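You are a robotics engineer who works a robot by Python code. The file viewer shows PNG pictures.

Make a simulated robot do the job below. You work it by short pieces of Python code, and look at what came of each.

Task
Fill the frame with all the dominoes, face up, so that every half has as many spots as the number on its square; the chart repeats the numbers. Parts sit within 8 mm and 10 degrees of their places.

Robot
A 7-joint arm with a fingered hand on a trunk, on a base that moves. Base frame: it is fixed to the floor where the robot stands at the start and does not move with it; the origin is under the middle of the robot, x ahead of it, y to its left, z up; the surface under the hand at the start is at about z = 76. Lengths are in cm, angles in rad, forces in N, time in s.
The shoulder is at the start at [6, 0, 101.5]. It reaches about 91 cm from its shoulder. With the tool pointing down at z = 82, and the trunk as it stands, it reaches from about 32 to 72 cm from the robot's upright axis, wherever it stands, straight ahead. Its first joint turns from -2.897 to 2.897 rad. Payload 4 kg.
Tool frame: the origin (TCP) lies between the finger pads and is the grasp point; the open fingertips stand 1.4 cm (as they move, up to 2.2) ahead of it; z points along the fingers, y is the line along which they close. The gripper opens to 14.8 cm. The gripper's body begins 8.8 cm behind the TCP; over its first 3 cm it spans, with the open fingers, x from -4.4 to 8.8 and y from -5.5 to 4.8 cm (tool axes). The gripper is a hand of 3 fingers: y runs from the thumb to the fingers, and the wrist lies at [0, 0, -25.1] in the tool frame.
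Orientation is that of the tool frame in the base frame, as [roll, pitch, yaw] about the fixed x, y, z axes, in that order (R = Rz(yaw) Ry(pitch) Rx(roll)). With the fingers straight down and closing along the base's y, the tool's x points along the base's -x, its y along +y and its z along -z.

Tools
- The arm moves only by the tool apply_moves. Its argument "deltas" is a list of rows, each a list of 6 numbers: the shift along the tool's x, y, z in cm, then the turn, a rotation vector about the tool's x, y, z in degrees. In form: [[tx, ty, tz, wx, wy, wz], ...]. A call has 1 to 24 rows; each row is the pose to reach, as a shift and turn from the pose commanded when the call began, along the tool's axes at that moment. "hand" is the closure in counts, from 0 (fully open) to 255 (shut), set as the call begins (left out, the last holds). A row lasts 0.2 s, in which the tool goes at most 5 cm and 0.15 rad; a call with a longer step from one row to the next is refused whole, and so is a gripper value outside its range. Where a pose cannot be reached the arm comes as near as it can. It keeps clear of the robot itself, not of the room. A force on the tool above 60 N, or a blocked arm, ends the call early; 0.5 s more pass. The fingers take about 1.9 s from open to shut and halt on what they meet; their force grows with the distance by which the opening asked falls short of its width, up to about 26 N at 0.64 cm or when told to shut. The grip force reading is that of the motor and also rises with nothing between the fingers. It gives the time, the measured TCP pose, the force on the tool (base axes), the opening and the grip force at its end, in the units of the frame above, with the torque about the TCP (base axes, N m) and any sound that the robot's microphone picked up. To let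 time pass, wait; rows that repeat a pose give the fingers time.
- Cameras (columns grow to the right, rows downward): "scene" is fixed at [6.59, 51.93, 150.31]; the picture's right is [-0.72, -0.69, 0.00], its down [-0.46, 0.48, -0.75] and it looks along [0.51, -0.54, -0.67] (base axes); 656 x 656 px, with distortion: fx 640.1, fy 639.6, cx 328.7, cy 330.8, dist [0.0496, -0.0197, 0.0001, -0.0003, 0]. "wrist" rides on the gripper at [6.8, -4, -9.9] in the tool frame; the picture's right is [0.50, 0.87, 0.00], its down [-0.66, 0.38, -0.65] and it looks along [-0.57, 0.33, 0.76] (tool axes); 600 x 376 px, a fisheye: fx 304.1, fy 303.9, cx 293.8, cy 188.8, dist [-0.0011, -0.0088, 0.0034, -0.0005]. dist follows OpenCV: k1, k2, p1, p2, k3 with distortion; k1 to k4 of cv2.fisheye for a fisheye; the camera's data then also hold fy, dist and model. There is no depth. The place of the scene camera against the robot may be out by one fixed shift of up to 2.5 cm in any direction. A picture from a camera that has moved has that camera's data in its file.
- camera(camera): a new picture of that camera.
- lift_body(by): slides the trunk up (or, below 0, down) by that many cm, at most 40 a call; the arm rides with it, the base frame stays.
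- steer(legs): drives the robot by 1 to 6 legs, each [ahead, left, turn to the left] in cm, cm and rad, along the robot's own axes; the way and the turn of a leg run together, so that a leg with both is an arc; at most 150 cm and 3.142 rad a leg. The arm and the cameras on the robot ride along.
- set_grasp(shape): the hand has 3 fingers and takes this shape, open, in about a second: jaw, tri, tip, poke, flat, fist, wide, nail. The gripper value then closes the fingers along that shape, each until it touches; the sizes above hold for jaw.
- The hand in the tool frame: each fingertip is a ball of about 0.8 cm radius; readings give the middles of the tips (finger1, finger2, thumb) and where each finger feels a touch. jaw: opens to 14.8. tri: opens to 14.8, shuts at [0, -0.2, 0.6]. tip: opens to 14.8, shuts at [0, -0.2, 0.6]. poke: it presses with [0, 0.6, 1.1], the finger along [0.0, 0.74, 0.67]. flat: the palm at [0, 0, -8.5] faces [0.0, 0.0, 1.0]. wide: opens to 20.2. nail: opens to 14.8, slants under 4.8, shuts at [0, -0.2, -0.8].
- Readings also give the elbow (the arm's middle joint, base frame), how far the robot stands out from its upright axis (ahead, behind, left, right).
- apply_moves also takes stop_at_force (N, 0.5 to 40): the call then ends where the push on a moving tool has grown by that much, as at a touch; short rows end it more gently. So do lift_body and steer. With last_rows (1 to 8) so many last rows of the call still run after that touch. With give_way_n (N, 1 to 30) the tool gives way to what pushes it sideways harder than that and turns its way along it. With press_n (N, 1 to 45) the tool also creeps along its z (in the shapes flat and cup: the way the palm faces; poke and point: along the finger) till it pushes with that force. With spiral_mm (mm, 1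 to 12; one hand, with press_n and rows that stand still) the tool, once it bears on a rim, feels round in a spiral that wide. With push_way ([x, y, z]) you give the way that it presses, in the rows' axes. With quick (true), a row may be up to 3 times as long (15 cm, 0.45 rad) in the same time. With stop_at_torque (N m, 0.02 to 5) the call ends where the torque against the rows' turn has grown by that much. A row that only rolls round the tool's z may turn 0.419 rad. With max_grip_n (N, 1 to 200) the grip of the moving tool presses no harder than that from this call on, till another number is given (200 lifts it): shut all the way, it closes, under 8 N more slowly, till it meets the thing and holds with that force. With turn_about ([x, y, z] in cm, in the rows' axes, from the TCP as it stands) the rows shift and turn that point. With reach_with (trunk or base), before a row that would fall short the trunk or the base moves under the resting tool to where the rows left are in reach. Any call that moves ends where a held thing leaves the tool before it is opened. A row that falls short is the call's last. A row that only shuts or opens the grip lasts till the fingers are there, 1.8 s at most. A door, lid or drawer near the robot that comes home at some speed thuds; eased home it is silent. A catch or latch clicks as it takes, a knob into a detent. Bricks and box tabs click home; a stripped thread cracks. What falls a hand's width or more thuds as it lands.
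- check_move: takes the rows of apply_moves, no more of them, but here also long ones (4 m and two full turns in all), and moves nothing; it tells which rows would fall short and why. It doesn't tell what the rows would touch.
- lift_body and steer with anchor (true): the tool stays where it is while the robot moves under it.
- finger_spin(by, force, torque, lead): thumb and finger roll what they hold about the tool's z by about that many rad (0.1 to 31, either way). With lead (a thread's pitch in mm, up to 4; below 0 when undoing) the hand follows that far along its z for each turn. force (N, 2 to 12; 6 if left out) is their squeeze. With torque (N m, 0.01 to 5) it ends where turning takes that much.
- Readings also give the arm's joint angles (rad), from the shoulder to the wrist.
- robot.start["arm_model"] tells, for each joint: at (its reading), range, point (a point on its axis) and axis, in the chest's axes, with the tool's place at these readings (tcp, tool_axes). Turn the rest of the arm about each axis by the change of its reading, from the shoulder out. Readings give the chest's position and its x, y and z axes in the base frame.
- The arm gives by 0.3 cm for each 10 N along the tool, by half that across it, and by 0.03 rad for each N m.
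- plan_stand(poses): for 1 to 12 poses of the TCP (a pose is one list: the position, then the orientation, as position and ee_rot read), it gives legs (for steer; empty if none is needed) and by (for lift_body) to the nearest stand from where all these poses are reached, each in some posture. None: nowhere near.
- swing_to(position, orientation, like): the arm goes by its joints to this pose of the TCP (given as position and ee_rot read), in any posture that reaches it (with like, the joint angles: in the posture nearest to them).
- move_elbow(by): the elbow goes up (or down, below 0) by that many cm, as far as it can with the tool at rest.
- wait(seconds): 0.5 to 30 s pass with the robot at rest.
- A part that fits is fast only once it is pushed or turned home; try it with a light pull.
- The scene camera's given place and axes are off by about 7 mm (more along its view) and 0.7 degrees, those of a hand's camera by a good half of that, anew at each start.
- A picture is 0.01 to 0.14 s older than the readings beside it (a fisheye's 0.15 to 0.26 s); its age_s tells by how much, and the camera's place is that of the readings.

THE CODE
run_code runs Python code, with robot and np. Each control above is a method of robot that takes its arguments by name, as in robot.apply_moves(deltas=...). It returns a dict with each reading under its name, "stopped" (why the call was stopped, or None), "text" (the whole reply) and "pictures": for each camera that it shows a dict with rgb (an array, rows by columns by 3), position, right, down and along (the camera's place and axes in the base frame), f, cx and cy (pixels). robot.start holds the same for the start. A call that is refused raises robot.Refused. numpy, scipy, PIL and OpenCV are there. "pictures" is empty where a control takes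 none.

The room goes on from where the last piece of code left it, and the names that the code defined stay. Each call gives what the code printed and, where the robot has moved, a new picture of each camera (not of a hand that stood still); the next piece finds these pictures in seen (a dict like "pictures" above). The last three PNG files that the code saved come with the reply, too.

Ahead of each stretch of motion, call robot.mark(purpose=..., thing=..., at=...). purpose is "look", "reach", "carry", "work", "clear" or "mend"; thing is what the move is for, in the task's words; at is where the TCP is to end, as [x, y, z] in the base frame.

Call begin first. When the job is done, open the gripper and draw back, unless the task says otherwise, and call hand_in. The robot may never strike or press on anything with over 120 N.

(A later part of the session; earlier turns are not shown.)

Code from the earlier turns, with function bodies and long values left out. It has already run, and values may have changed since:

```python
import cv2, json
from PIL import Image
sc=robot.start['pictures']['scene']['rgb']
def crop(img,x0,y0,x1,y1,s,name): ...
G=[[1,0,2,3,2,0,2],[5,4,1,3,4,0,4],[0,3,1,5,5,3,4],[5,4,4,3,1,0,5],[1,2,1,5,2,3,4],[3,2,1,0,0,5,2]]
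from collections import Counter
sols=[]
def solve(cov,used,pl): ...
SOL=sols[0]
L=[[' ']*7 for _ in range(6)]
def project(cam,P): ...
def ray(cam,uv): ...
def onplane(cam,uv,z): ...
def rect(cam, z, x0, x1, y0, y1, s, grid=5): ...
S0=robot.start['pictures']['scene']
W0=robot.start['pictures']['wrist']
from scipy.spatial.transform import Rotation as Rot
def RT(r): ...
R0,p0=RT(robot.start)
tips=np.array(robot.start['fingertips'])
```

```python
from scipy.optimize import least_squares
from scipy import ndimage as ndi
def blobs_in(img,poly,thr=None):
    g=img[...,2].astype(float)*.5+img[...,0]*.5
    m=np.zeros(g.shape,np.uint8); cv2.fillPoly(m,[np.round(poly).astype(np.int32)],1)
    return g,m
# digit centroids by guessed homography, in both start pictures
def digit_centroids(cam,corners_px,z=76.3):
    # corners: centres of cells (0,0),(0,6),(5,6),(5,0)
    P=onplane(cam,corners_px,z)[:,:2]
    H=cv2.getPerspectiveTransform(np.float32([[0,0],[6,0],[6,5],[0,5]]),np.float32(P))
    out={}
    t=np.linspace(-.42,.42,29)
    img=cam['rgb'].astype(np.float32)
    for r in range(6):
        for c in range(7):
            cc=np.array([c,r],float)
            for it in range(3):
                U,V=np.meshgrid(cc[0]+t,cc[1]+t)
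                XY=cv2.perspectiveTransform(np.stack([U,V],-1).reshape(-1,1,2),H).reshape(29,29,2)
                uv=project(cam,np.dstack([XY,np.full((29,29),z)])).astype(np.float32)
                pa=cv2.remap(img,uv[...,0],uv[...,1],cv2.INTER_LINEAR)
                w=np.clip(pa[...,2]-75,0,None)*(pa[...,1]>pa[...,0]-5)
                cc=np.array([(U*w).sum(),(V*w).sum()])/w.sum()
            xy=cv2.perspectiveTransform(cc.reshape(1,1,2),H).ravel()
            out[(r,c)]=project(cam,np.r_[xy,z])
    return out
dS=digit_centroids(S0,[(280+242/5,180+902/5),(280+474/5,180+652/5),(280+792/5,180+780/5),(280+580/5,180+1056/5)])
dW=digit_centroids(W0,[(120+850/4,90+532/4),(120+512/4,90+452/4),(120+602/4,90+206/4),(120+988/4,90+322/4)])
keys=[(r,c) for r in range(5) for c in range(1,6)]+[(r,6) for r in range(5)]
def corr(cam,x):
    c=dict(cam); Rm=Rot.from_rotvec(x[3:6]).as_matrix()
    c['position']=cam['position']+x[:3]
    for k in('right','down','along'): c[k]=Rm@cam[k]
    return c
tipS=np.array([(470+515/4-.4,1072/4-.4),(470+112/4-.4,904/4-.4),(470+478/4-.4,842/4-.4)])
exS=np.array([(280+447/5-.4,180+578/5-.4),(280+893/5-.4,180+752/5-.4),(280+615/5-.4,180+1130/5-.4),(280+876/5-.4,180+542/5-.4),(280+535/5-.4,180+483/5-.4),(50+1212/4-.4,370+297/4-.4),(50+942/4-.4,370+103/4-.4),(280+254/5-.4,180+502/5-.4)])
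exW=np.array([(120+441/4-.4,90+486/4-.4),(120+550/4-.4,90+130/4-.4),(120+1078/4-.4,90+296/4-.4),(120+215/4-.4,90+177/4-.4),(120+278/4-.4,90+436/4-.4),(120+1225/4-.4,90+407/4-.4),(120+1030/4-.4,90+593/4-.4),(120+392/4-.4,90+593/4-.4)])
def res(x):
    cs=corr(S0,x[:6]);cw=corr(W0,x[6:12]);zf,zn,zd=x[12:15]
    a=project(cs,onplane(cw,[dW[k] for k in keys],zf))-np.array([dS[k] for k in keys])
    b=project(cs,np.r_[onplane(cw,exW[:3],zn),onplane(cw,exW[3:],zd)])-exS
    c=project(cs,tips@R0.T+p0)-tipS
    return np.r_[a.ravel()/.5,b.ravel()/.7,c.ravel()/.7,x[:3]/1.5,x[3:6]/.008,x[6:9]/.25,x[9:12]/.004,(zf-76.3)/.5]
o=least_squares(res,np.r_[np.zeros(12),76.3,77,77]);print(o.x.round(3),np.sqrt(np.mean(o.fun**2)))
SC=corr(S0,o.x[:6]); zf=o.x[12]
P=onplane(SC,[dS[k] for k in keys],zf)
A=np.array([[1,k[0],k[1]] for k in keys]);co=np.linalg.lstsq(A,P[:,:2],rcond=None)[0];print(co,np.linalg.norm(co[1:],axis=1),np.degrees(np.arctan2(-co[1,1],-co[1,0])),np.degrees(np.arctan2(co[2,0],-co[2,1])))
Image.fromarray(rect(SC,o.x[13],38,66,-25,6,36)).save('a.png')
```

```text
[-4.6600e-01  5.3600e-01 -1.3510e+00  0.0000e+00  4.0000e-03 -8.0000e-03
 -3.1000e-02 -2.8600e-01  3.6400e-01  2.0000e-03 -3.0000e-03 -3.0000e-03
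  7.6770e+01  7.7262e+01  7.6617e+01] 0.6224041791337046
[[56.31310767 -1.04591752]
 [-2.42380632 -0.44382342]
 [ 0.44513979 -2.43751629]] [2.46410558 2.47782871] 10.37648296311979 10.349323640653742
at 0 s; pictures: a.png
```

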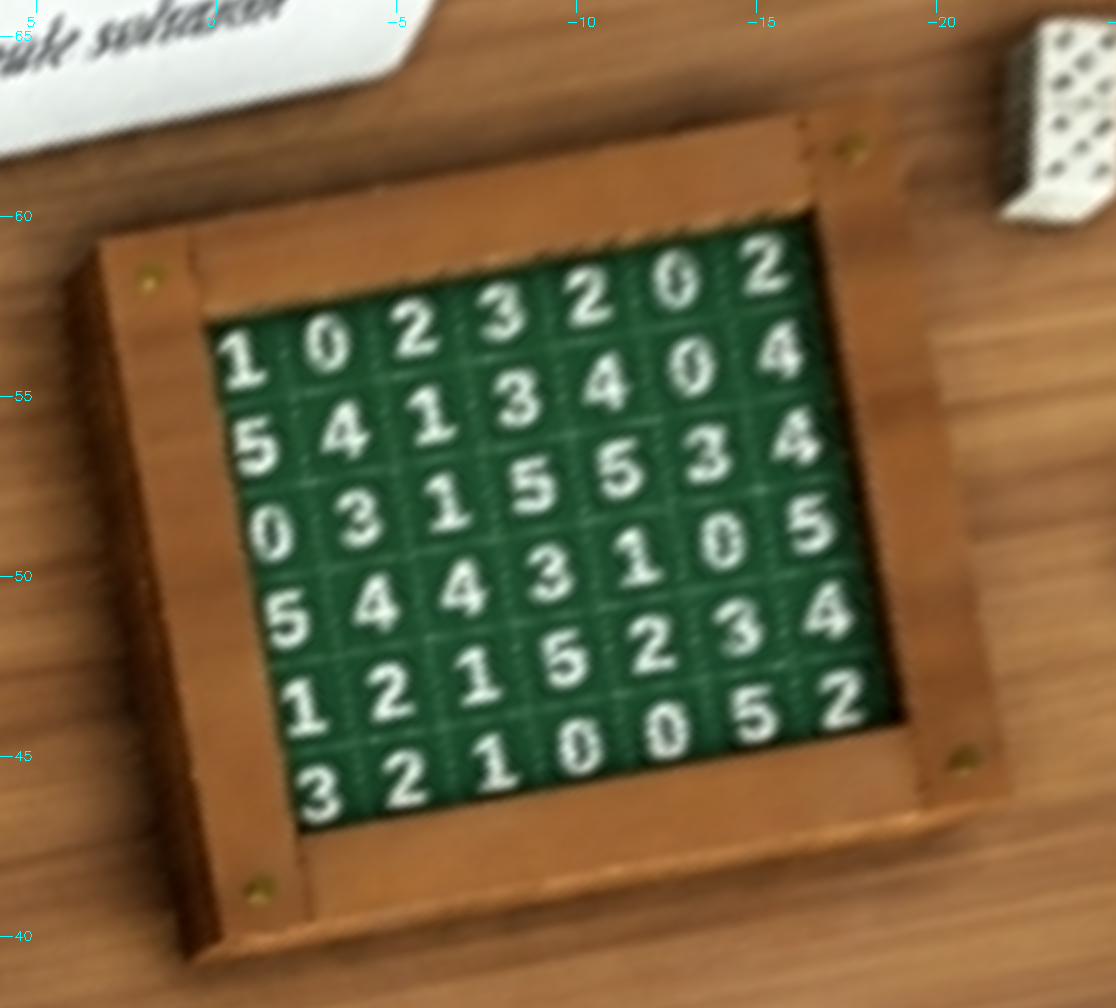

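```python
PIP={0:[],1:[(0,0)],2:[(1,1),(-1,-1)],3:[(1,1),(0,0),(-1,-1)],4:[(1,1),(1,-1),(-1,1),(-1,-1)],5:[(1,1),(1,-1),(-1,1),(-1,-1),(0,0)]}
DIM=dict(L=4.8,W=2.4,H=1.0,a=0.62,c=1.2,r=0.2)
def Rz(a): return Rot.from_euler('z',a).as_matrix()
def sm(d,w): return np.clip(0.5+d/w,0,1)
class Patch:
    def __init__(s,cam,center,rad=3.4,ss=2,mask=None):
        s.cam=cam;s.ss=ss
        g=np.array([[i,j,k] for i in(-1,1) for j in(-1,1) for k in(-.45,.1)])*rad*.85+center
        uv=project(cam,g);h,w=cam['rgb'].shape[:2]
        s.x0,s.y0=np.maximum(np.floor(uv.min(0)).astype(int),0);s.x1,s.y1=np.minimum(np.ceil(uv.max(0)).astype(int),[w,h])
        xs=s.x0+(np.arange((s.x1-s.x0)*ss)+.5)/ss-.5;ys=s.y0+(np.arange((s.y1-s.y0)*ss)+.5)/ss-.5
        U,V=np.meshgrid(xs,ys);s.D=ray(cam,np.c_[U.ravel(),V.ravel()]).reshape(U.shape+(3,)).astype(np.float32)
        s.img=cam['rgb'][s.y0:s.y1,s.x0:s.x1].astype(np.float32)
        s.px=np.linalg.norm(cam['position']-center)/cam['f']/ss*1.3
    def layers(s,key,p,R,dim,sig,raw=False):
        # key=(n at -u, n at +u); p centre of top face
        o=((s.cam['position']-p)@R).astype(np.float32);D=s.D@R.astype(np.float32);w=s.px
        L,W,H=dim['L']/2,dim['W']/2,dim['H']
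        t=-o[2]/D[...,2];u=o[0]+t*D[...,0];v=o[1]+t*D[...,1]
        top=sm(L-abs(u),w)*sm(W-abs(v),w)
        pip=np.zeros_like(u)
        for sg,n in zip((-1,1),key):
            for i,j in PIP[n]:
                pip+=sm(dim['r']-np.hypot(u-sg*dim['c']-i*dim['a'],v-j*dim['a']),w)
        line=np.clip(1-abs(u)/max(w,.06),0,1)*sm(W*.8-abs(v),w)
        spin=sm(.13-np.hypot(u,v),w)
        sides=[]
        for ax,hl,ho in((0,L,W),(1,W,L)):
            if abs(o[ax])<=hl: sides.append(np.zeros_like(u));continue
            t=(np.sign(o[ax])*hl-o[ax])/np.where(abs(D[...,ax])<1e-6,1e-6,D[...,ax]);a=o[1-ax]+t*D[...,1-ax];z=o[2]+t*D[...,2]
            k=max(abs(o[2])/max(abs(o[ax])-hl,1e-3),1)
            sides.append(sm(ho-abs(a),w*min(k,2))*sm(-z,w*k)*sm(z+H,w*k)*(t>0))
        Ls=[top,pip,line*(1-spin),spin]+sides
        if raw: return Ls
        h,wd=s.img.shape[:2]
        return [cv2.resize(cv2.GaussianBlur(l.astype(np.float32),(0,0),sig*s.ss),(wd,h),interpolation=cv2.INTER_AREA) for l in Ls]
    def setmask(s,key,p,R,dim,grow=3,extra=None):
        l=s.layers(key,p,R,dim,.5);sil=(l[0]+l[4]+l[5])>.3
        m=ndi.binary_dilation(sil,iterations=grow) if grow>0 else ndi.binary_erosion(l[0]>.5,iterations=-grow)
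        if extra is not None: m&=extra[s.y0:s.y1,s.x0:s.x1]
        s.m=m
    def resid(s,key,p,R,dim,sig,show=False):
        l=s.layers(key,p,R,dim,sig)
        A=np.stack([np.ones(s.m.sum())]+[x[s.m] for x in l],1);y=s.img[...,1:][s.m].mean(1)
        co=np.linalg.solve(A.T@A+1e-3*np.eye(7),A.T@y);s.co=co
        if show:
            return np.hstack([s.img[...,1:].mean(2)*(.5+.5*s.m),co[0]+sum(c*x for c,x in zip(co[1:],l))])
        return A@co-y
def fit_dom(cam,key,x,y,yaw,z,dim=None,sig=.8,grow=2,extra=None,ss=2,free_sig=False):
    dim=dim or DIM
    P=Patch(cam,np.array([x,y,z]),ss=ss);q=np.array([x,y,yaw])
    for it in range(2):
        P.setmask(key,np.r_[q[:2],z],Rz(q[2]),dim,grow+(1 if grow>0 and it==0 else 0),extra)
        q0=q.copy()
        o=least_squares(lambda d:P.resid(key,np.r_[q0[:2]+d[:2]-1,z],Rz(q0[2]+(d[2]-1)/2),dim,sig),np.ones(3),diff_step=.01,loss='soft_l1',f_scale=12,max_nfev=25)
        q=q0+(o.x-1)*[1,1,.5]
    return q,np.sqrt(np.mean(o.fun**2)),P
# seeds: pixel of the half named first, pixel of the half named second (scene picture)
def c_(x,y): return (50+x/4-.4,370+y/4-.4)
def b_(x,y): return (280+x/5-.4,180+y/5-.4)
seeds={(0,0):(c_(100,178),c_(111,228)),(1,5):(c_(253,341),c_(307,366)),(4,4):(c_(929,127),c_(957,83)),(0,2):(c_(1245,306),c_(1180,288)),(3,4):(c_(712,407),c_(641,405)),(1,4):(c_(955,469),c_(1023,447)),(3,5):(c_(402,607),c_(461,554)),(3,3):(c_(563,698),c_(595,630)),(0,4):(c_(915,768),c_(855,720)),(2,3):(c_(1252,617),c_(1178,628)),
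(1,1):(b_(861,557),b_(889,524)),(5,5):(b_(559,497),b_(510,470)),(0,1):(b_(222,500),b_(287,497)),(0,3):(b_(522,360),b_(485,326)),(1,3):(b_(245,331),b_(186,346)),(4,5):(b_(326,270),b_(366,246)),(1,2):(b_(494,202),b_(548,212)),(2,4):(b_(98,252),b_(136,226)),(2,2):(b_(270,147),b_(295,118))}
ZT=76.62
DOM={}
for k,(a,b) in seeds.items():
    A,B=onplane(SC,[a,b],ZT);c=(A+B)/2
    q,e,P=fit_dom(SC,k,c[0],c[1],np.arctan2(*(B-A)[[1,0]]),ZT,ss=3)
    DOM[k]=q;print(k,q[:2].round(2),np.degrees(q[2]).round(1),round(e,1))
ks=[(1,5),(4,4),(0,2),(3,4),(1,4),(3,5),(3,3),(0,4),(2,3)]
Ps=[]
for k in ks:
    q=DOM[k];P=Patch(SC,np.r_[q[:2],ZT],ss=3);P.setmask(k,np.r_[q[:2],ZT],Rz(q[2]),DIM,2);Ps.append(P)
def f(x):
    d=dict(zip('LWHacr',x[:6]));return np.concatenate([P.resid(k,np.r_[DOM[k][:2]+x[7+3*i:9+3*i]-1,ZT],Rz(DOM[k][2]+x[9+3*i]-1),d,x[6]) for i,(k,P) in enumerate(zip(ks,Ps))])
o=least_squares(f,np.r_[[DIM[k] for k in 'LWHacr'],.8,np.ones(27)],diff_step=.008,max_nfev=15)
print(o.x[:7].round(3),np.sqrt(np.mean(o.fun**2)))
```

```text
(0, 0) [74.37 33.03] 156.2 10.1
(1, 5) [64.02 32.51] -164.4 12.3
(4, 4) [55.69  9.  ] -69.2 12.3
(0, 2) [42.22  8.83] 24.4 11.9
(3, 4) [52.36 24.65] 41.4 13.8
(1, 4) [43.18 18.9 ] -115.6 11.2
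(3, 5) [52.86 34.2 ] -84.1 13.0
(3, 3) [47.12 32.8 ] -62.1 14.0
(0, 4) [38.29 28.15] 5.9 11.1
(2, 3) [33.67 18.26] 53.2 11.9
(1, 1) [ 52.33 -30.59] -80.3 14.4
(5, 5) [ 63.54 -24.71] -3.6 13.4
(0, 1) [ 70.53 -16.87] -129.2 11.7
(0, 3) [ 70.3  -30.98] -13.9 12.8
(1, 3) [ 78.82 -23.43] 63.7 10.3
(4, 5) [ 78.84 -31.35] -88.8 13.9
(1, 2) [ 76.09 -39.07] -158.8 14.2
(2, 4) [ 86.6  -25.85] -84.9 12.1
(2, 2) [ 87.4  -36.65] -72.1 11.9
[4.742 2.338 1.018 0.616 1.196 0.189 0.573] 10.255207171163066
at 0 s; pictures: none, as the robot has not moved
```

```python
DIM=dict(L=4.76,W=2.36,H=1.0,a=0.616,c=1.196,r=0.19)
xcal=np.array([-.466,.536,-1.351,0,.004,-.008,-.031,-.286,.364,.002,-.003,-.003])
WC0=corr(W0,xcal[6:])
a=rect(SC,82,-15,45,-30,35,10);b=rect(WC0,82,-15,45,-30,35,10)
Image.fromarray(np.hstack([a,b])).save('a.png')
crop(W0['rgb'],340,0,600,200,5,'b.png')
# table corners and chart corners
ZTAB=75.62
print('table',onplane(SC,[(587,244),(337,168),(0,482),(341,655),(0,424)],ZTAB).round(1))
print('table w',onplane(WC0,[(556,178),(26,2)],ZTAB).round(1))
ch=np.array([(60+552/4,150+1172/4),(60+1003/4,150+695/4),(60+665/4,150+56/4),(60+58/4,150+450/4),(60+165/4,150+970/4)])-.4
print('chart foot',onplane(SC,ch[[0,1,4]],ZTAB).round(1))
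print('chart foot w',onplane(WC0,[(120+1182/4,90+690/4),(120+652/4,90+596/4),(120+562/4,90+792/4)],ZTAB).round(1))
A,B=onplane(SC,ch[[0,1]],ZTAB+.2);e=(B-A)/np.linalg.norm(B-A)
for px,F in((ch[3],A),(ch[2],B)):
    d=ray(SC,px)[0];t=((F-SC['position'])@e)/(d@e);print('top',(SC['position']+t*d).round(1))
print('legs',onplane(SC,[(491,475)],0).round(1))
```

```text
table [[ 42.  -61.6  75.6]
 [100.  -50.7  75.6]
 [ 73.   45.2  75.6]
 [ 24.7  30.5  75.6]
 [ 82.7  40.6  75.6]]
table w [[ 23.9  35.8  75.6]
 [ 41.9 -61.5  75.6]]
chart foot [[59.  23.2 75.6]
 [65.4 -6.3 75.6]
 [77.6 27.2 75.6]]
chart foot w [[59.1 24.2 75.6]
 [65.5 -5.8 75.6]
 [84.4 -1.6 75.6]]
top [ 73.7  26.5 101.7]
top [ 79.8  -3.  101.8]
legs [[ 45.5 -55.8   0. ]]
at 0 s; pictures: a.png, b.png
```

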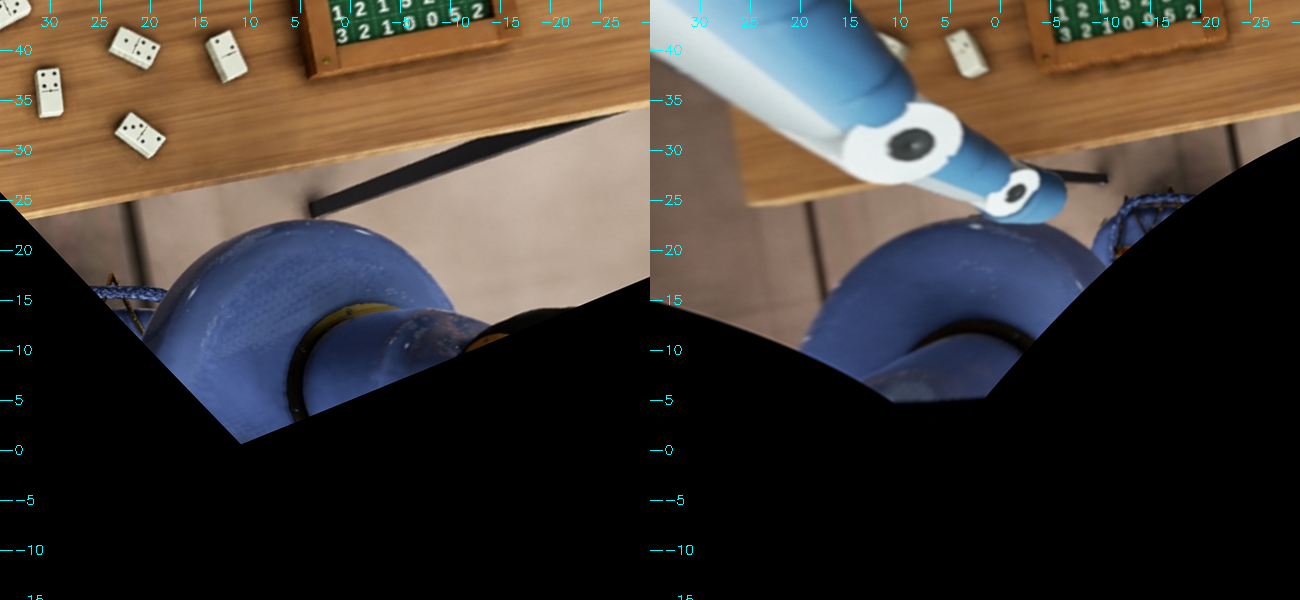

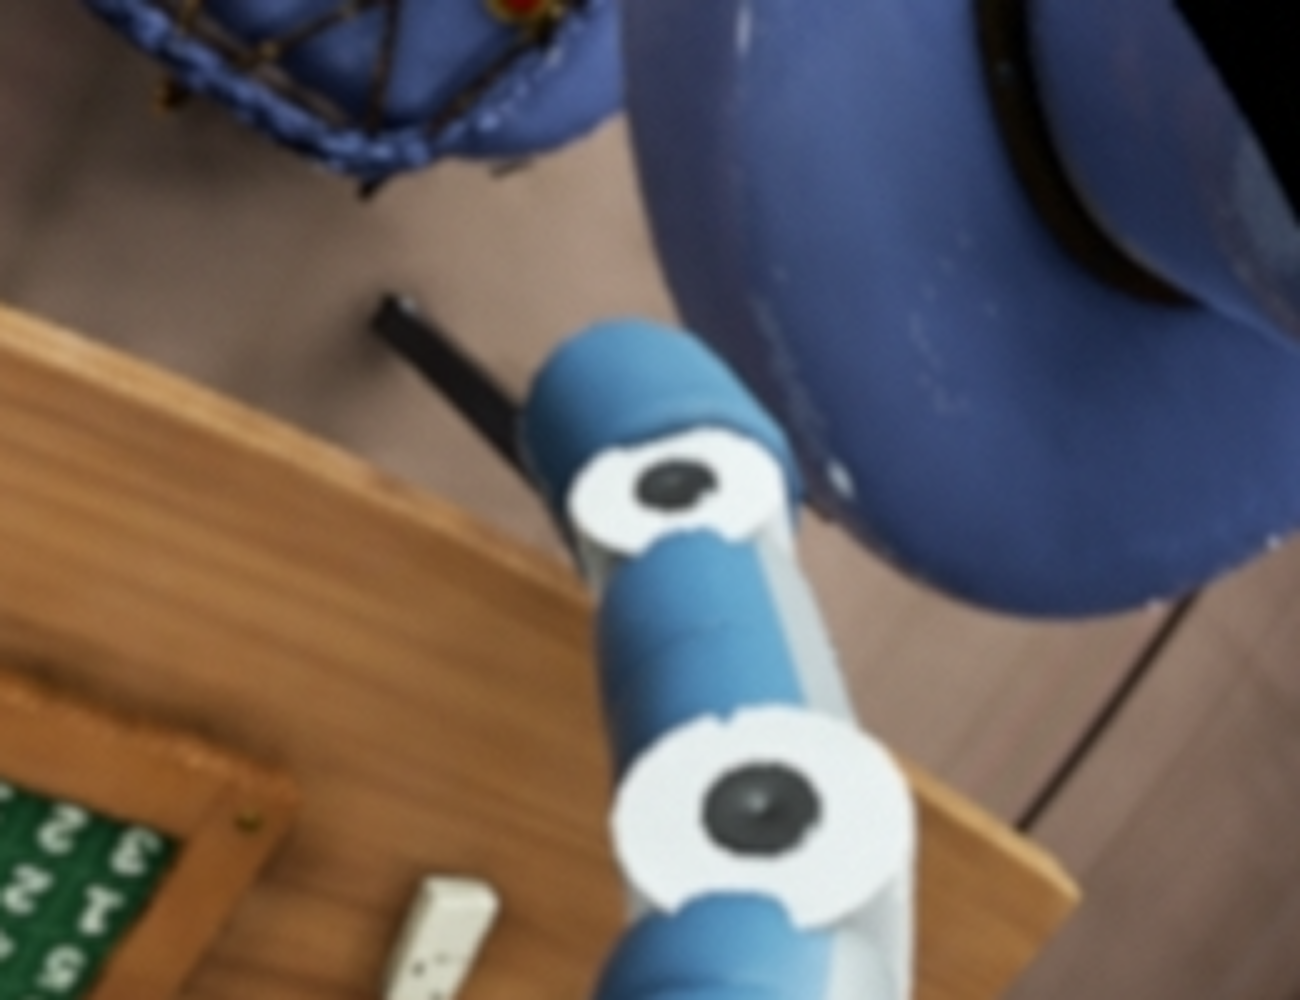

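```python
from scipy.spatial.transform import Slerp
def Rtool(psi):
    c,s=np.cos(psi),np.sin(psi); return np.array([[c,s,0],[s,-c,0],[0,0,-1.]])
rad=np.radians;deg=np.degrees
class St: pass
st=St(); st.p=p0.copy(); st.R=Rtool(np.pi); st.psi=np.pi; st.last=robot.start
LOG=[]
def brief(r):
    Rm,p=RT(r)
    print('t',r['time_s'],'p',r['position'],'psi %.2f'%deg(np.arctan2(Rm[1,0],Rm[0,0])),'tilt',deg(Rm[:2,2]).round(2),'F',r['contact_force'],'w',r['grip_width'],r['grasp_force'],'stop',r['stopped'])
def rows_for(poses):
    return [list(np.r_[st.R.T@(p-st.p),deg(Rot.from_matrix(st.R.T@R).as_rotvec())].round(4)) for p,R in poses]
def run(poses,quiet=False,**kw):
    r=robot.apply_moves(deltas=[[float(v) for v in row] for row in rows_for(poses)],**kw)
    if r['stopped']:
        st.R,st.p=RT(r); print(r['text'])
    else: st.p,st.R=poses[-1][0].copy(),poses[-1][1].copy()
    a=np.arctan2(st.R[1,0],st.R[0,0]); st.psi=(a+rad(100))%(2*np.pi)-rad(100)
    st.last=r; LOG.append({k:v for k,v in r.items() if k!='pictures'})
    if not quiet: brief(r)
    return r
def path(wps,vmax=4.2,wmax=.14,rnd=1.5,nmin=2):
    # wps: list of [x,y,z,psi] after the present pose; corners are rounded, speed eases in and out
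    W=np.array([np.r_[st.p,st.psi]]+[list(w) for w in wps],float)
    sc_=np.array([1,1,1,vmax/wmax]);pts=[W[0]]
    for i in range(1,len(W)):
        n=max(2,int(np.linalg.norm((W[i]-W[i-1])[:3])/.05),int(abs(W[i,3]-W[i-1,3])/.004));pts+=list(np.linspace(W[i-1],W[i],n+1)[1:])
    pts=np.array(pts)
    if rnd>0 and len(W)>2:
        k=min(int(rnd/.05),len(pts)//2-1)
        if k>1:
            ext=np.r_[2*pts[0]-pts[k:0:-1],pts,2*pts[-1]-pts[-2:-k-2:-1]]
            pts=ndi.uniform_filter1d(ext,2*k+1,axis=0)[k:-k];pts[0]=W[0];pts[-1]=W[-1]
    d=np.diff(pts,axis=0);cost=np.maximum(np.linalg.norm(d[:,:3],axis=1)/vmax,abs(d[:,3])/wmax);s=np.r_[0,np.cumsum(cost)]
    for n in range(nmin,60):
        w=np.minimum(np.minimum(np.arange(n)+.8,n-np.arange(n)-.4)/2.2,1)
        if w.sum()>=s[-1]: break
    si=np.cumsum(w)/w.sum()*s[-1]
    out=np.stack([np.interp(si,s,pts[:,j]) for j in range(4)],1)
    return [(o[:3],Rtool(o[3])) for o in out]
q=DOM[(0,2)];psi=q[2]+np.pi
tgt=np.r_[q[:2]+Rtool(psi)[:2,1]*.67,80.5]
robot.mark(purpose='reach',thing='domino 0-2',at=[float(tgt[0]),float(tgt[1]),77.0])
r=robot.set_grasp(shape='nail');print(r['fingertips'])
ps=path([[tgt[0]-1,tgt[1]-5,85,psi-.05],[*tgt,psi]],rnd=4);print(len(ps))
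r=run(ps,hand=190);print(r['text'])
w=robot.camera(camera='wrist')['pictures']['wrist'];print({a:b for a,b in w.items() if a!='rgb'},st.p)
crop(w['rgb'],150,60,450,330,4,'a.png')
```

```text
[[7.09, 4.08, 0.6], [-7.13, 4.11, 0.6], [0.04, -8.18, 0.54]]
12
t 3.8 p [41.82, 9.43, 80.64] psi -155.73 tilt [-0.05 -0.31] F [-0.3, -0.7, 0.4] w 3.79 0.1 stop None
time_s: 3.8
position: [41.82, 9.43, 80.64]
ee_rot: [-3.137, -0.003, -2.718]
contact_force: [-0.3, -0.7, 0.4]
torque: [0.01, -0.01, 0.02]
grip_width: 3.79
grasp_force: 0.1
shape: nail
fingertips: [[2.33, 1.27, -0.78], [-2.3, 1.36, -0.73], [0.04, -2.7, -0.73]]
joint angles: [-0.243, 0.407, 0.019, 2.171, -0.024, 0.565, -1.712]
elbow: [22.25, 4.34, 131.16]
joints allow a turn about the tool's z of: [5.76, -2.269]
trunk travel left (down, up): [-45.0, 14.0]
robot x, y, heading: [0.25, 0.25, 0.003]
stands out: [47.1, 28.5, 32.5, 26.1]
chest position: [0.02, -0.0, 101.57]
chest axes: [[1.0, 0.0, 0.0], [0.0, 1.0, 0.0], [0.0, 0.0, 1.0]]
{'position': array([37.23,  3.  , 90.39]), 'right': array([-0.8111,  0.5849, -0.0028]), 'down': array([0.4427, 0.6171, 0.6505]), 'along': array([ 0.3822,  0.5263, -0.7595]), 'f': 304.1, 'cx': 293.8, 'cy': 188.8, 'fy': 303.9, 'dist': array([-0.0011, -0.0088,  0.0034, -0.0005]), 'model': 'fisheye', 'age_s': 0.195} [41.9422136   9.44167188 80.5       ]
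at 4 s; pictures: scene, wrist, a.png
```

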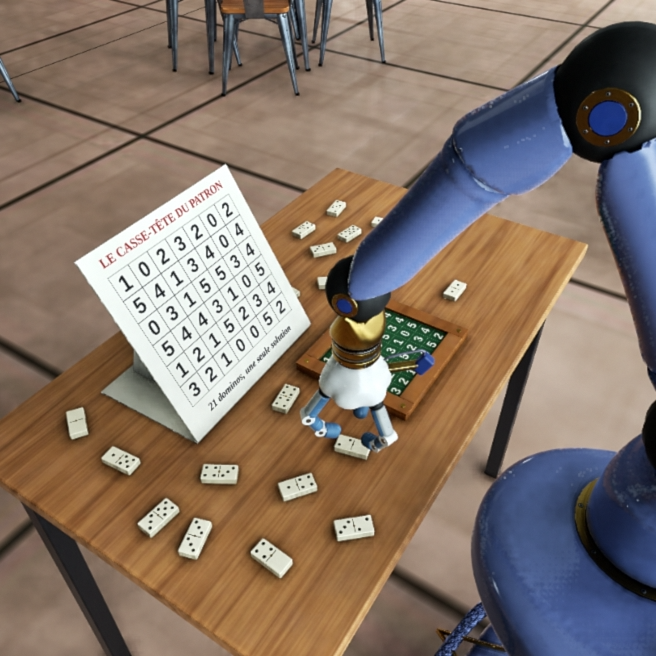

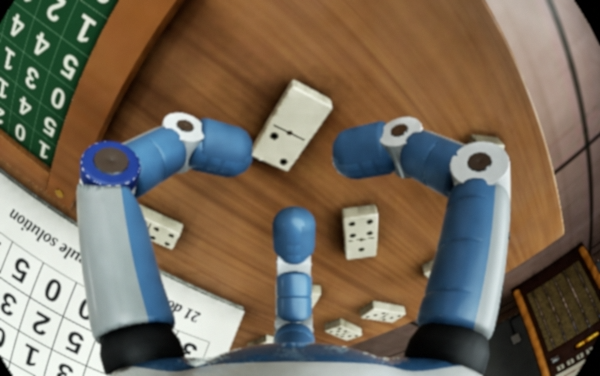

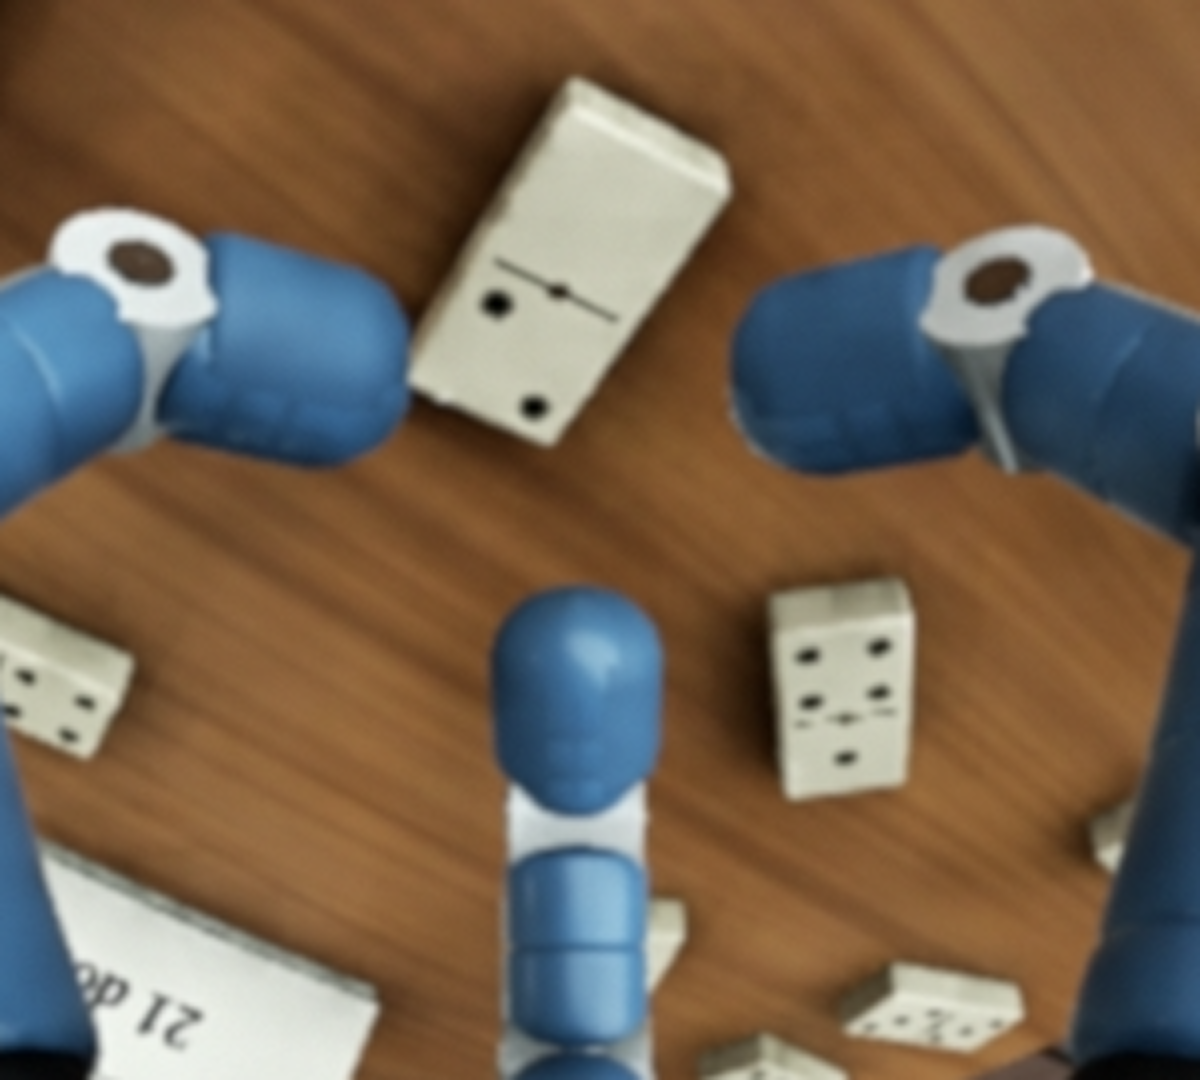

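```python
W1=w;r1=r
def camframe(c): return np.stack([c['right'],c['down'],c['along']],1)
for rr,c in((robot.start,W0),(r1,W1)):
    Rm,p=RT(rr);print((Rm.T@(c['position']-p)).round(3),(Rm.T@camframe(c)).T.round(4).tolist())
def draw_tips(cam,rr,x0,y0,x1,y1,s):
    Rm,p=RT(rr);im=cv2.resize(cam['rgb'][y0:y1,x0:x1],None,fx=s,fy=s,interpolation=cv2.INTER_CUBIC)
    for t in rr['fingertips']:
        c=Rm@t+p;d=c-cam['position'];d/=np.linalg.norm(d);a=np.cross(d,[0,0,1.]);a/=np.linalg.norm(a);b=np.cross(d,a)
        th=np.linspace(0,6.29,60)[:,None];uv=project(cam,c+.8*(np.cos(th)*a+np.sin(th)*b))
        cv2.polylines(im,[np.round((uv+.5-[x0,y0])*s).astype(np.int32)],True,(255,0,0),1)
    return im
Image.fromarray(draw_tips(W1,r1,170,100,420,280,5)).save('a.png')
Image.fromarray(draw_tips(W0,robot.start,60,40,540,320,3)).save('b.png')
S1=corr(seen['scene'],xcal[:6])
Image.fromarray(draw_tips(S1,r1,280,360,420,480,8)).save('c.png')
for k in[(0,2),(1,4)]:
    for z in(76.4,76.6,76.8,77):
        q,e,P=fit_dom(W1,k,*DOM[k],z,sig=.8,grow=3);print(k,z,q[:2].round(2),deg(q[2]).round(1),round(e,1),DOM[k][:2].round(2))
```

```text
[ 6.938 -3.948 -9.992] [[0.5011, 0.8654, -0.0004], [-0.656, 0.3795, -0.6525], [-0.5645, 0.3273, 0.7578]]
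[ 6.857 -4.02  -9.711] [[0.499, 0.8666, 0.0003], [-0.6553, 0.3776, -0.6542], [-0.567, 0.3262, 0.7563]]
(0, 2) 76.4 [42.16  9.36] 24.6 12.2 [42.22  8.83]
(0, 2) 76.6 [42.1   9.27] 24.6 14.4 [42.22  8.83]
(0, 2) 76.8 [42.04  9.17] 24.7 18.8 [42.22  8.83]
(0, 2) 77 [41.97  9.07] 24.8 23.1 [42.22  8.83]
(1, 4) 76.4 [43.09 19.45] -116.4 14.2 [43.18 18.9 ]
(1, 4) 76.6 [43.02 19.22] -116.4 14.7 [43.18 18.9 ]
(1, 4) 76.8 [42.95 19.  ] -116.2 16.1 [43.18 18.9 ]
(1, 4) 77 [42.87 18.76] -116.1 18.2 [43.18 18.9 ]
at 4 s; pictures: a.png, b.png, c.png
```

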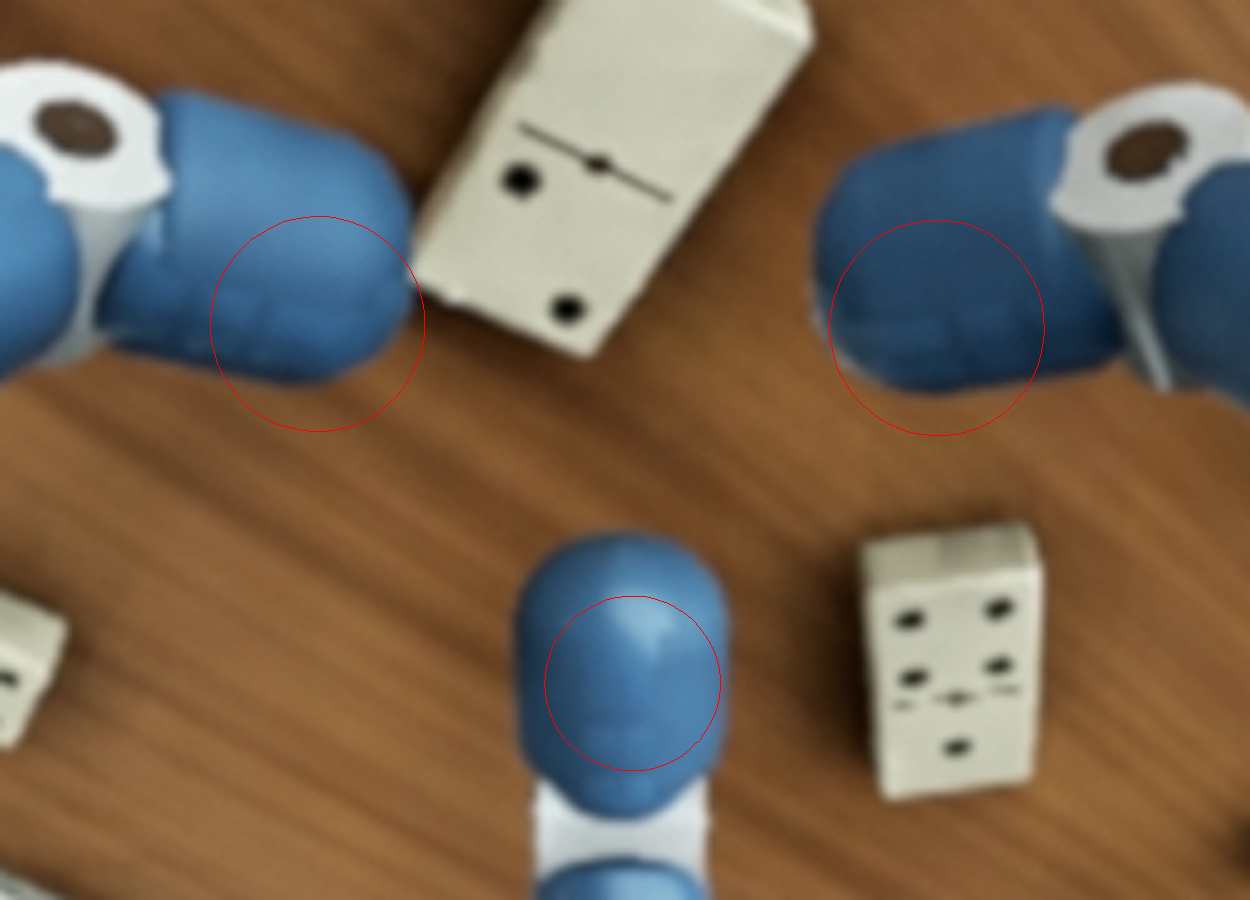

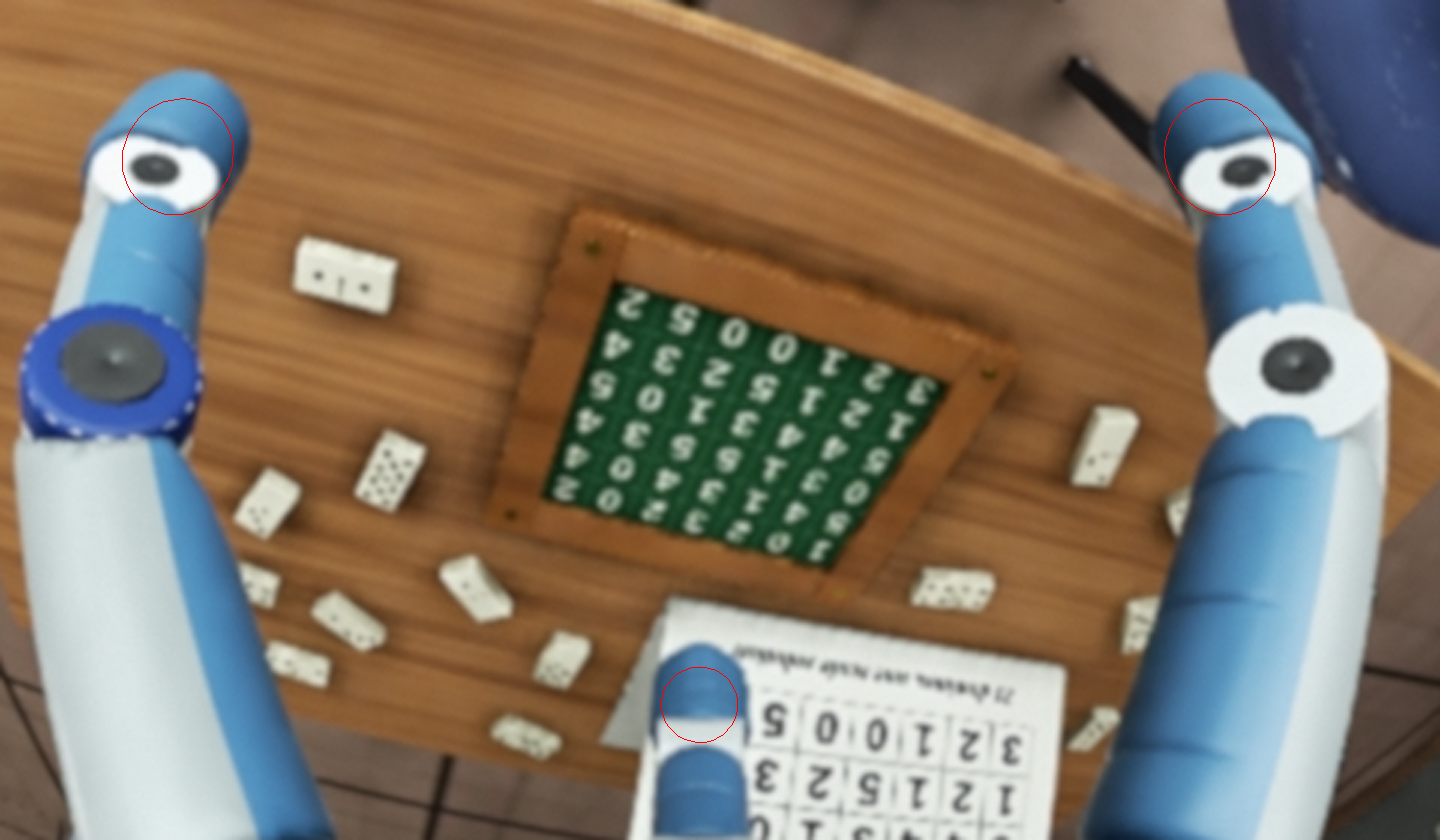

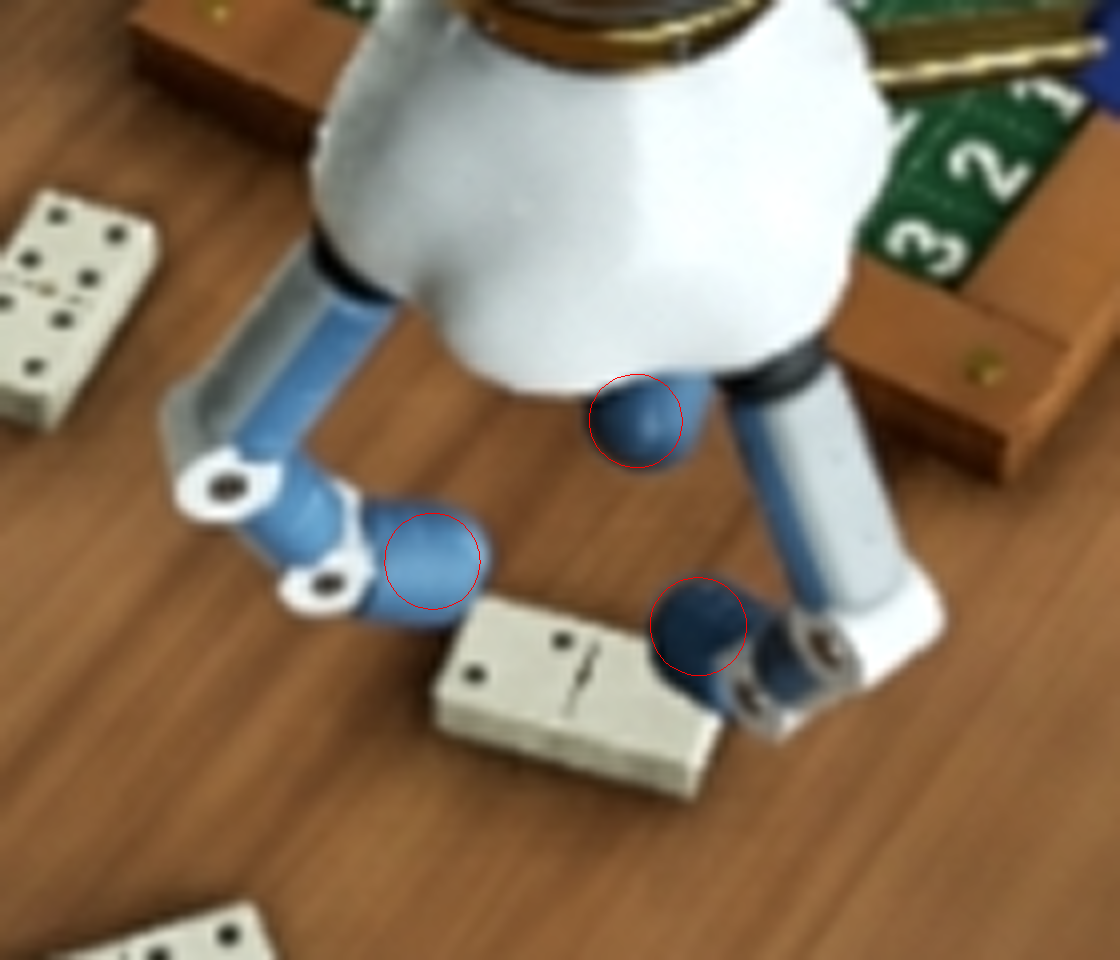

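```python
CAM_T=np.array([6.85,-3.955,-9.9])
_al=np.array([-.866025*.6543,.5*.6543,.75624]);_rt=np.array([.5,.866025,0]);CAM_R=np.stack([_rt,np.cross(_al,_rt),_al],1)
def tool_from(c):
    U,_,Vt=np.linalg.svd(camframe(c));Rm=U@Vt@CAM_R.T;return Rm,c['position']-Rm@CAM_T
for c in(W0,W1):
    Rm,p=tool_from(c);print(p.round(3),deg(np.arctan2(Rm[1,0],Rm[0,0])).round(2),deg(Rm[:2,2]).round(2))
def wcorr(cam,x):
    c=dict(cam);U,_,Vt=np.linalg.svd(camframe(cam));M=U@Vt;c['position']=cam['position']+M@x[:3];M=M@Rot.from_rotvec(x[3:6]).as_matrix()
    c['right'],c['down'],c['along']=M.T;return c
def fingermask(cam,grow=3):
    im=cam['rgb'].astype(int);m=(im[...,2]>im[...,0]+2)&(im[...,2]>im[...,1]-3)
    m=ndi.binary_opening(m,iterations=1)
    return ~ndi.binary_dilation(m,iterations=grow)
def fit_free(cam,key,p,R,free=(0,1,2,5),grow=2,extra=None,sig=.8,ss=2,dim=None,its=2):
    dim=dim or DIM;P=Patch(cam,p,ss=ss);free=list(free);scl=np.array([1,1,2,.6,.6,.5])
    def ap(d,p,R):
        v=np.zeros(6);v[free]=(d-1);v*=scl
        los=p-cam['position'];los=los/abs(los[2])
        return p+np.r_[v[:2],0]-los*v[2],Rot.from_rotvec(v[3:]).as_matrix()@R
    for it in range(its):
        P.setmask(key,p,R,dim,grow+(1 if grow>0 and it==0 else 0),extra)
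        o=least_squares(lambda d:P.resid(key,*ap(d,p,R),dim,sig),np.ones(len(free)),diff_step=.008,loss='soft_l1',f_scale=12,max_nfev=20)
        p,R=ap(o.x,p,R)
    return p,R,np.sqrt(np.mean(o.fun**2)),P
KP=np.array([[1.5,.7,0],[1.5,-.7,0],[-1.5,-.7,0],[-1.5,.7,0]])
VIEWS={};OBS=[]
def add_dom(v,cam,k,oid=None,q=None,w=1,z=None):
    q=DOM[k] if q is None else q
    p,R,e,P=fit_free(cam,k,np.r_[q[:2],z or ZT],Rz(q[2]),extra=fingermask(cam,2),sig=.6 if cam['model']!='fisheye' else .8)
    OBS.append((v,oid or k,KP,project(cam,KP@R.T+p),w));return p,R,e
VIEWS['S']=S0;VIEWS['W0']=W0;VIEWS['W1']=W1
for k in DOM: add_dom('S',SC,k,w=1/.15)
for k in[(1,1),(5,5),(0,2),(4,4),(0,1),(0,3)]: print(k,add_dom('W0',WC0,k,w=1/.3)[::2])
for k in[(0,2),(1,4),(3,3),(3,5)]: 
    x=add_dom('W1',wcorr(W1,np.array([0,.3,0,0,0,0])),k,w=1/.3 if k[0]<2 else 1/.6);print(k,x[::2])
def cellpts(ks): return np.array([[2.5-r,3.-c,0] for r,c in ks])
OBS.append(('S','F',cellpts(keys),np.array([dS[k] for k in keys]),1/.4))
OBS.append(('W0','F',cellpts(keys),np.array([dW[k] for k in keys]),1/.4))
# fingertips in the scene picture
TIPOBS=[]
Rm,p=tool_from(W0);TIPOBS.append((np.array([[7.1,4.1,.57],[-7.1,4.1,.57],[0,-8.2,.57]])@Rm.T+p,tipS))
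Rm,p=tool_from(W1);TIPOBS.append((np.array([[2.33,1.345,-.75],[-2.33,1.345,-.75],[0,-2.69,-.75]])@Rm.T+p,np.array([(700,628),(430,562),(637,418)])/8-.5+[280,360]))
CAL=dict(w=np.zeros(6),s=xcal[:6].copy(),zt=76.6,F=np.array([51.55,-9.47,rad(10.36),76.77,2.48]),sc=1.)
EXTRA=[]
def BA(verbose=True):
    ids=sorted({o[1] for o in OBS if o[1]!='F'},key=str)
    x0=np.r_[CAL['w'],CAL['s'],CAL['zt'],CAL['F'],CAL['sc'],np.concatenate([DOM[i] for i in ids])]
    def res(x,parts=False):
        cams={v:(corr(c,x[6:12]) if c['model']!='fisheye' else wcorr(c,x[:6])) for v,c in VIEWS.items()}
        out=[]
        for v,i,pts,uv,w in OBS:
            if i=='F': P=(pts*x[17])@Rz(x[15]).T+[x[13],x[14],x[16]]
            else: j=19+3*ids.index(i);P=(pts*x[18])@Rz(x[j+2]).T+[x[j],x[j+1],x[12]]
            out.append((project(cams[v],P)-uv).ravel()*w)
        for P,uv in TIPOBS: out.append((project(cams['S'],P)-uv).ravel()/.6)
        for f in EXTRA: out.append(np.atleast_1d(f(x)))
        out+= [x[:3]/.25,x[3:6]/.005,x[6:9]/1.5,x[9:12]/.008]
        return out if parts else np.concatenate(out)
    o=least_squares(res,x0,loss='soft_l1',x_scale='jac',max_nfev=40);x=o.x
    sd=np.sqrt(np.diag(np.linalg.inv(o.jac.T@o.jac)))
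    CAL.update(w=x[:6],s=x[6:12],zt=x[12],F=x[13:18],sc=x[18])
    for n,i in enumerate(ids): DOM[i]=x[19+3*n:22+3*n]
    if verbose:
        print({k:np.round(v,4) for k,v in CAL.items()});print('sd',sd[:19].round(3))
        print([(v,i,round(float(np.sqrt(np.mean(r**2))/w),2)) for (v,i,_,_,w),r in zip(OBS,res(x,True)) if v!='S'])
BA();print(DOM[(0,2)])
Image.fromarray(draw_tips(wcorr(W1,CAL['w']),r1,170,100,420,280,5)).save('a.png')
```

```text
[ 33.065 -21.813 101.893] -179.96 [-0.13 -0.01]
[41.85   9.359 80.45 ] -155.8 [-0.04 -0.33]
(1, 1) (array([ 52.02519758, -30.5747149 ,  77.07263101]), np.float64(7.653686700755927))
(5, 5) (array([ 63.09530392, -24.74909046,  77.12338452]), np.float64(8.057660240020828))
(0, 2) (array([42.03793468,  8.72931613, 76.87809944]), np.float64(9.424438913545588))
(4, 4) (array([55.7676916 ,  9.15944245, 76.56560546]), np.float64(9.85303553390914))
(0, 1) (array([ 70.16819998, -16.91867909,  76.96081267]), np.float64(11.788393255370417))
(0, 3) (array([ 69.76591701, -30.96502654,  77.10361653]), np.float64(7.406377610718405))
(0, 2) (array([42.31496437,  9.56610335, 76.52467678]), np.float64(11.735277795065105))
(1, 4) (array([42.69527463, 18.08725686, 77.67299271]), np.float64(22.667735127800192))
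(3, 3) (array([47.09090418, 33.16791206, 76.72116445]), np.float64(10.306960063690784))
(3, 5) (array([52.71084663, 34.451754  , 76.75208637]), np.float64(12.471195060681678))
{'w': array([-0.0868, -0.0523, -0.4235, -0.0073, -0.0013,  0.0049]), 's': array([-0.6274,  0.9835, -0.6383,  0.0027,  0.005 , -0.0109]), 'zt': np.float64(76.7312), 'F': array([51.493 , -9.3477,  0.1778, 76.835 ,  2.4811]), 'sc': np.float64(1.0064)}
sd [0.145 0.153 0.111 0.001 0.001 0.002 0.229 0.132 0.194 0.002 0.002 0.002
 0.183 0.113 0.155 0.003 0.182 0.007 0.004]
[('W0', (1, 1), 0.07), ('W0', (5, 5), 0.07), ('W0', (0, 2), 0.16), ('W0', (4, 4), 0.04), ('W0', (0, 1), 0.07), ('W0', (0, 3), 0.11), ('W1', (0, 2), 0.22), ('W1', (1, 4), 1.72), ('W1', (3, 3), 0.72), ('W1', (3, 5), 0.68), ('W0', 'F', 0.31)]
[42.11027291  9.1186851   0.42955123]
at 4 s; pictures: a.png
```

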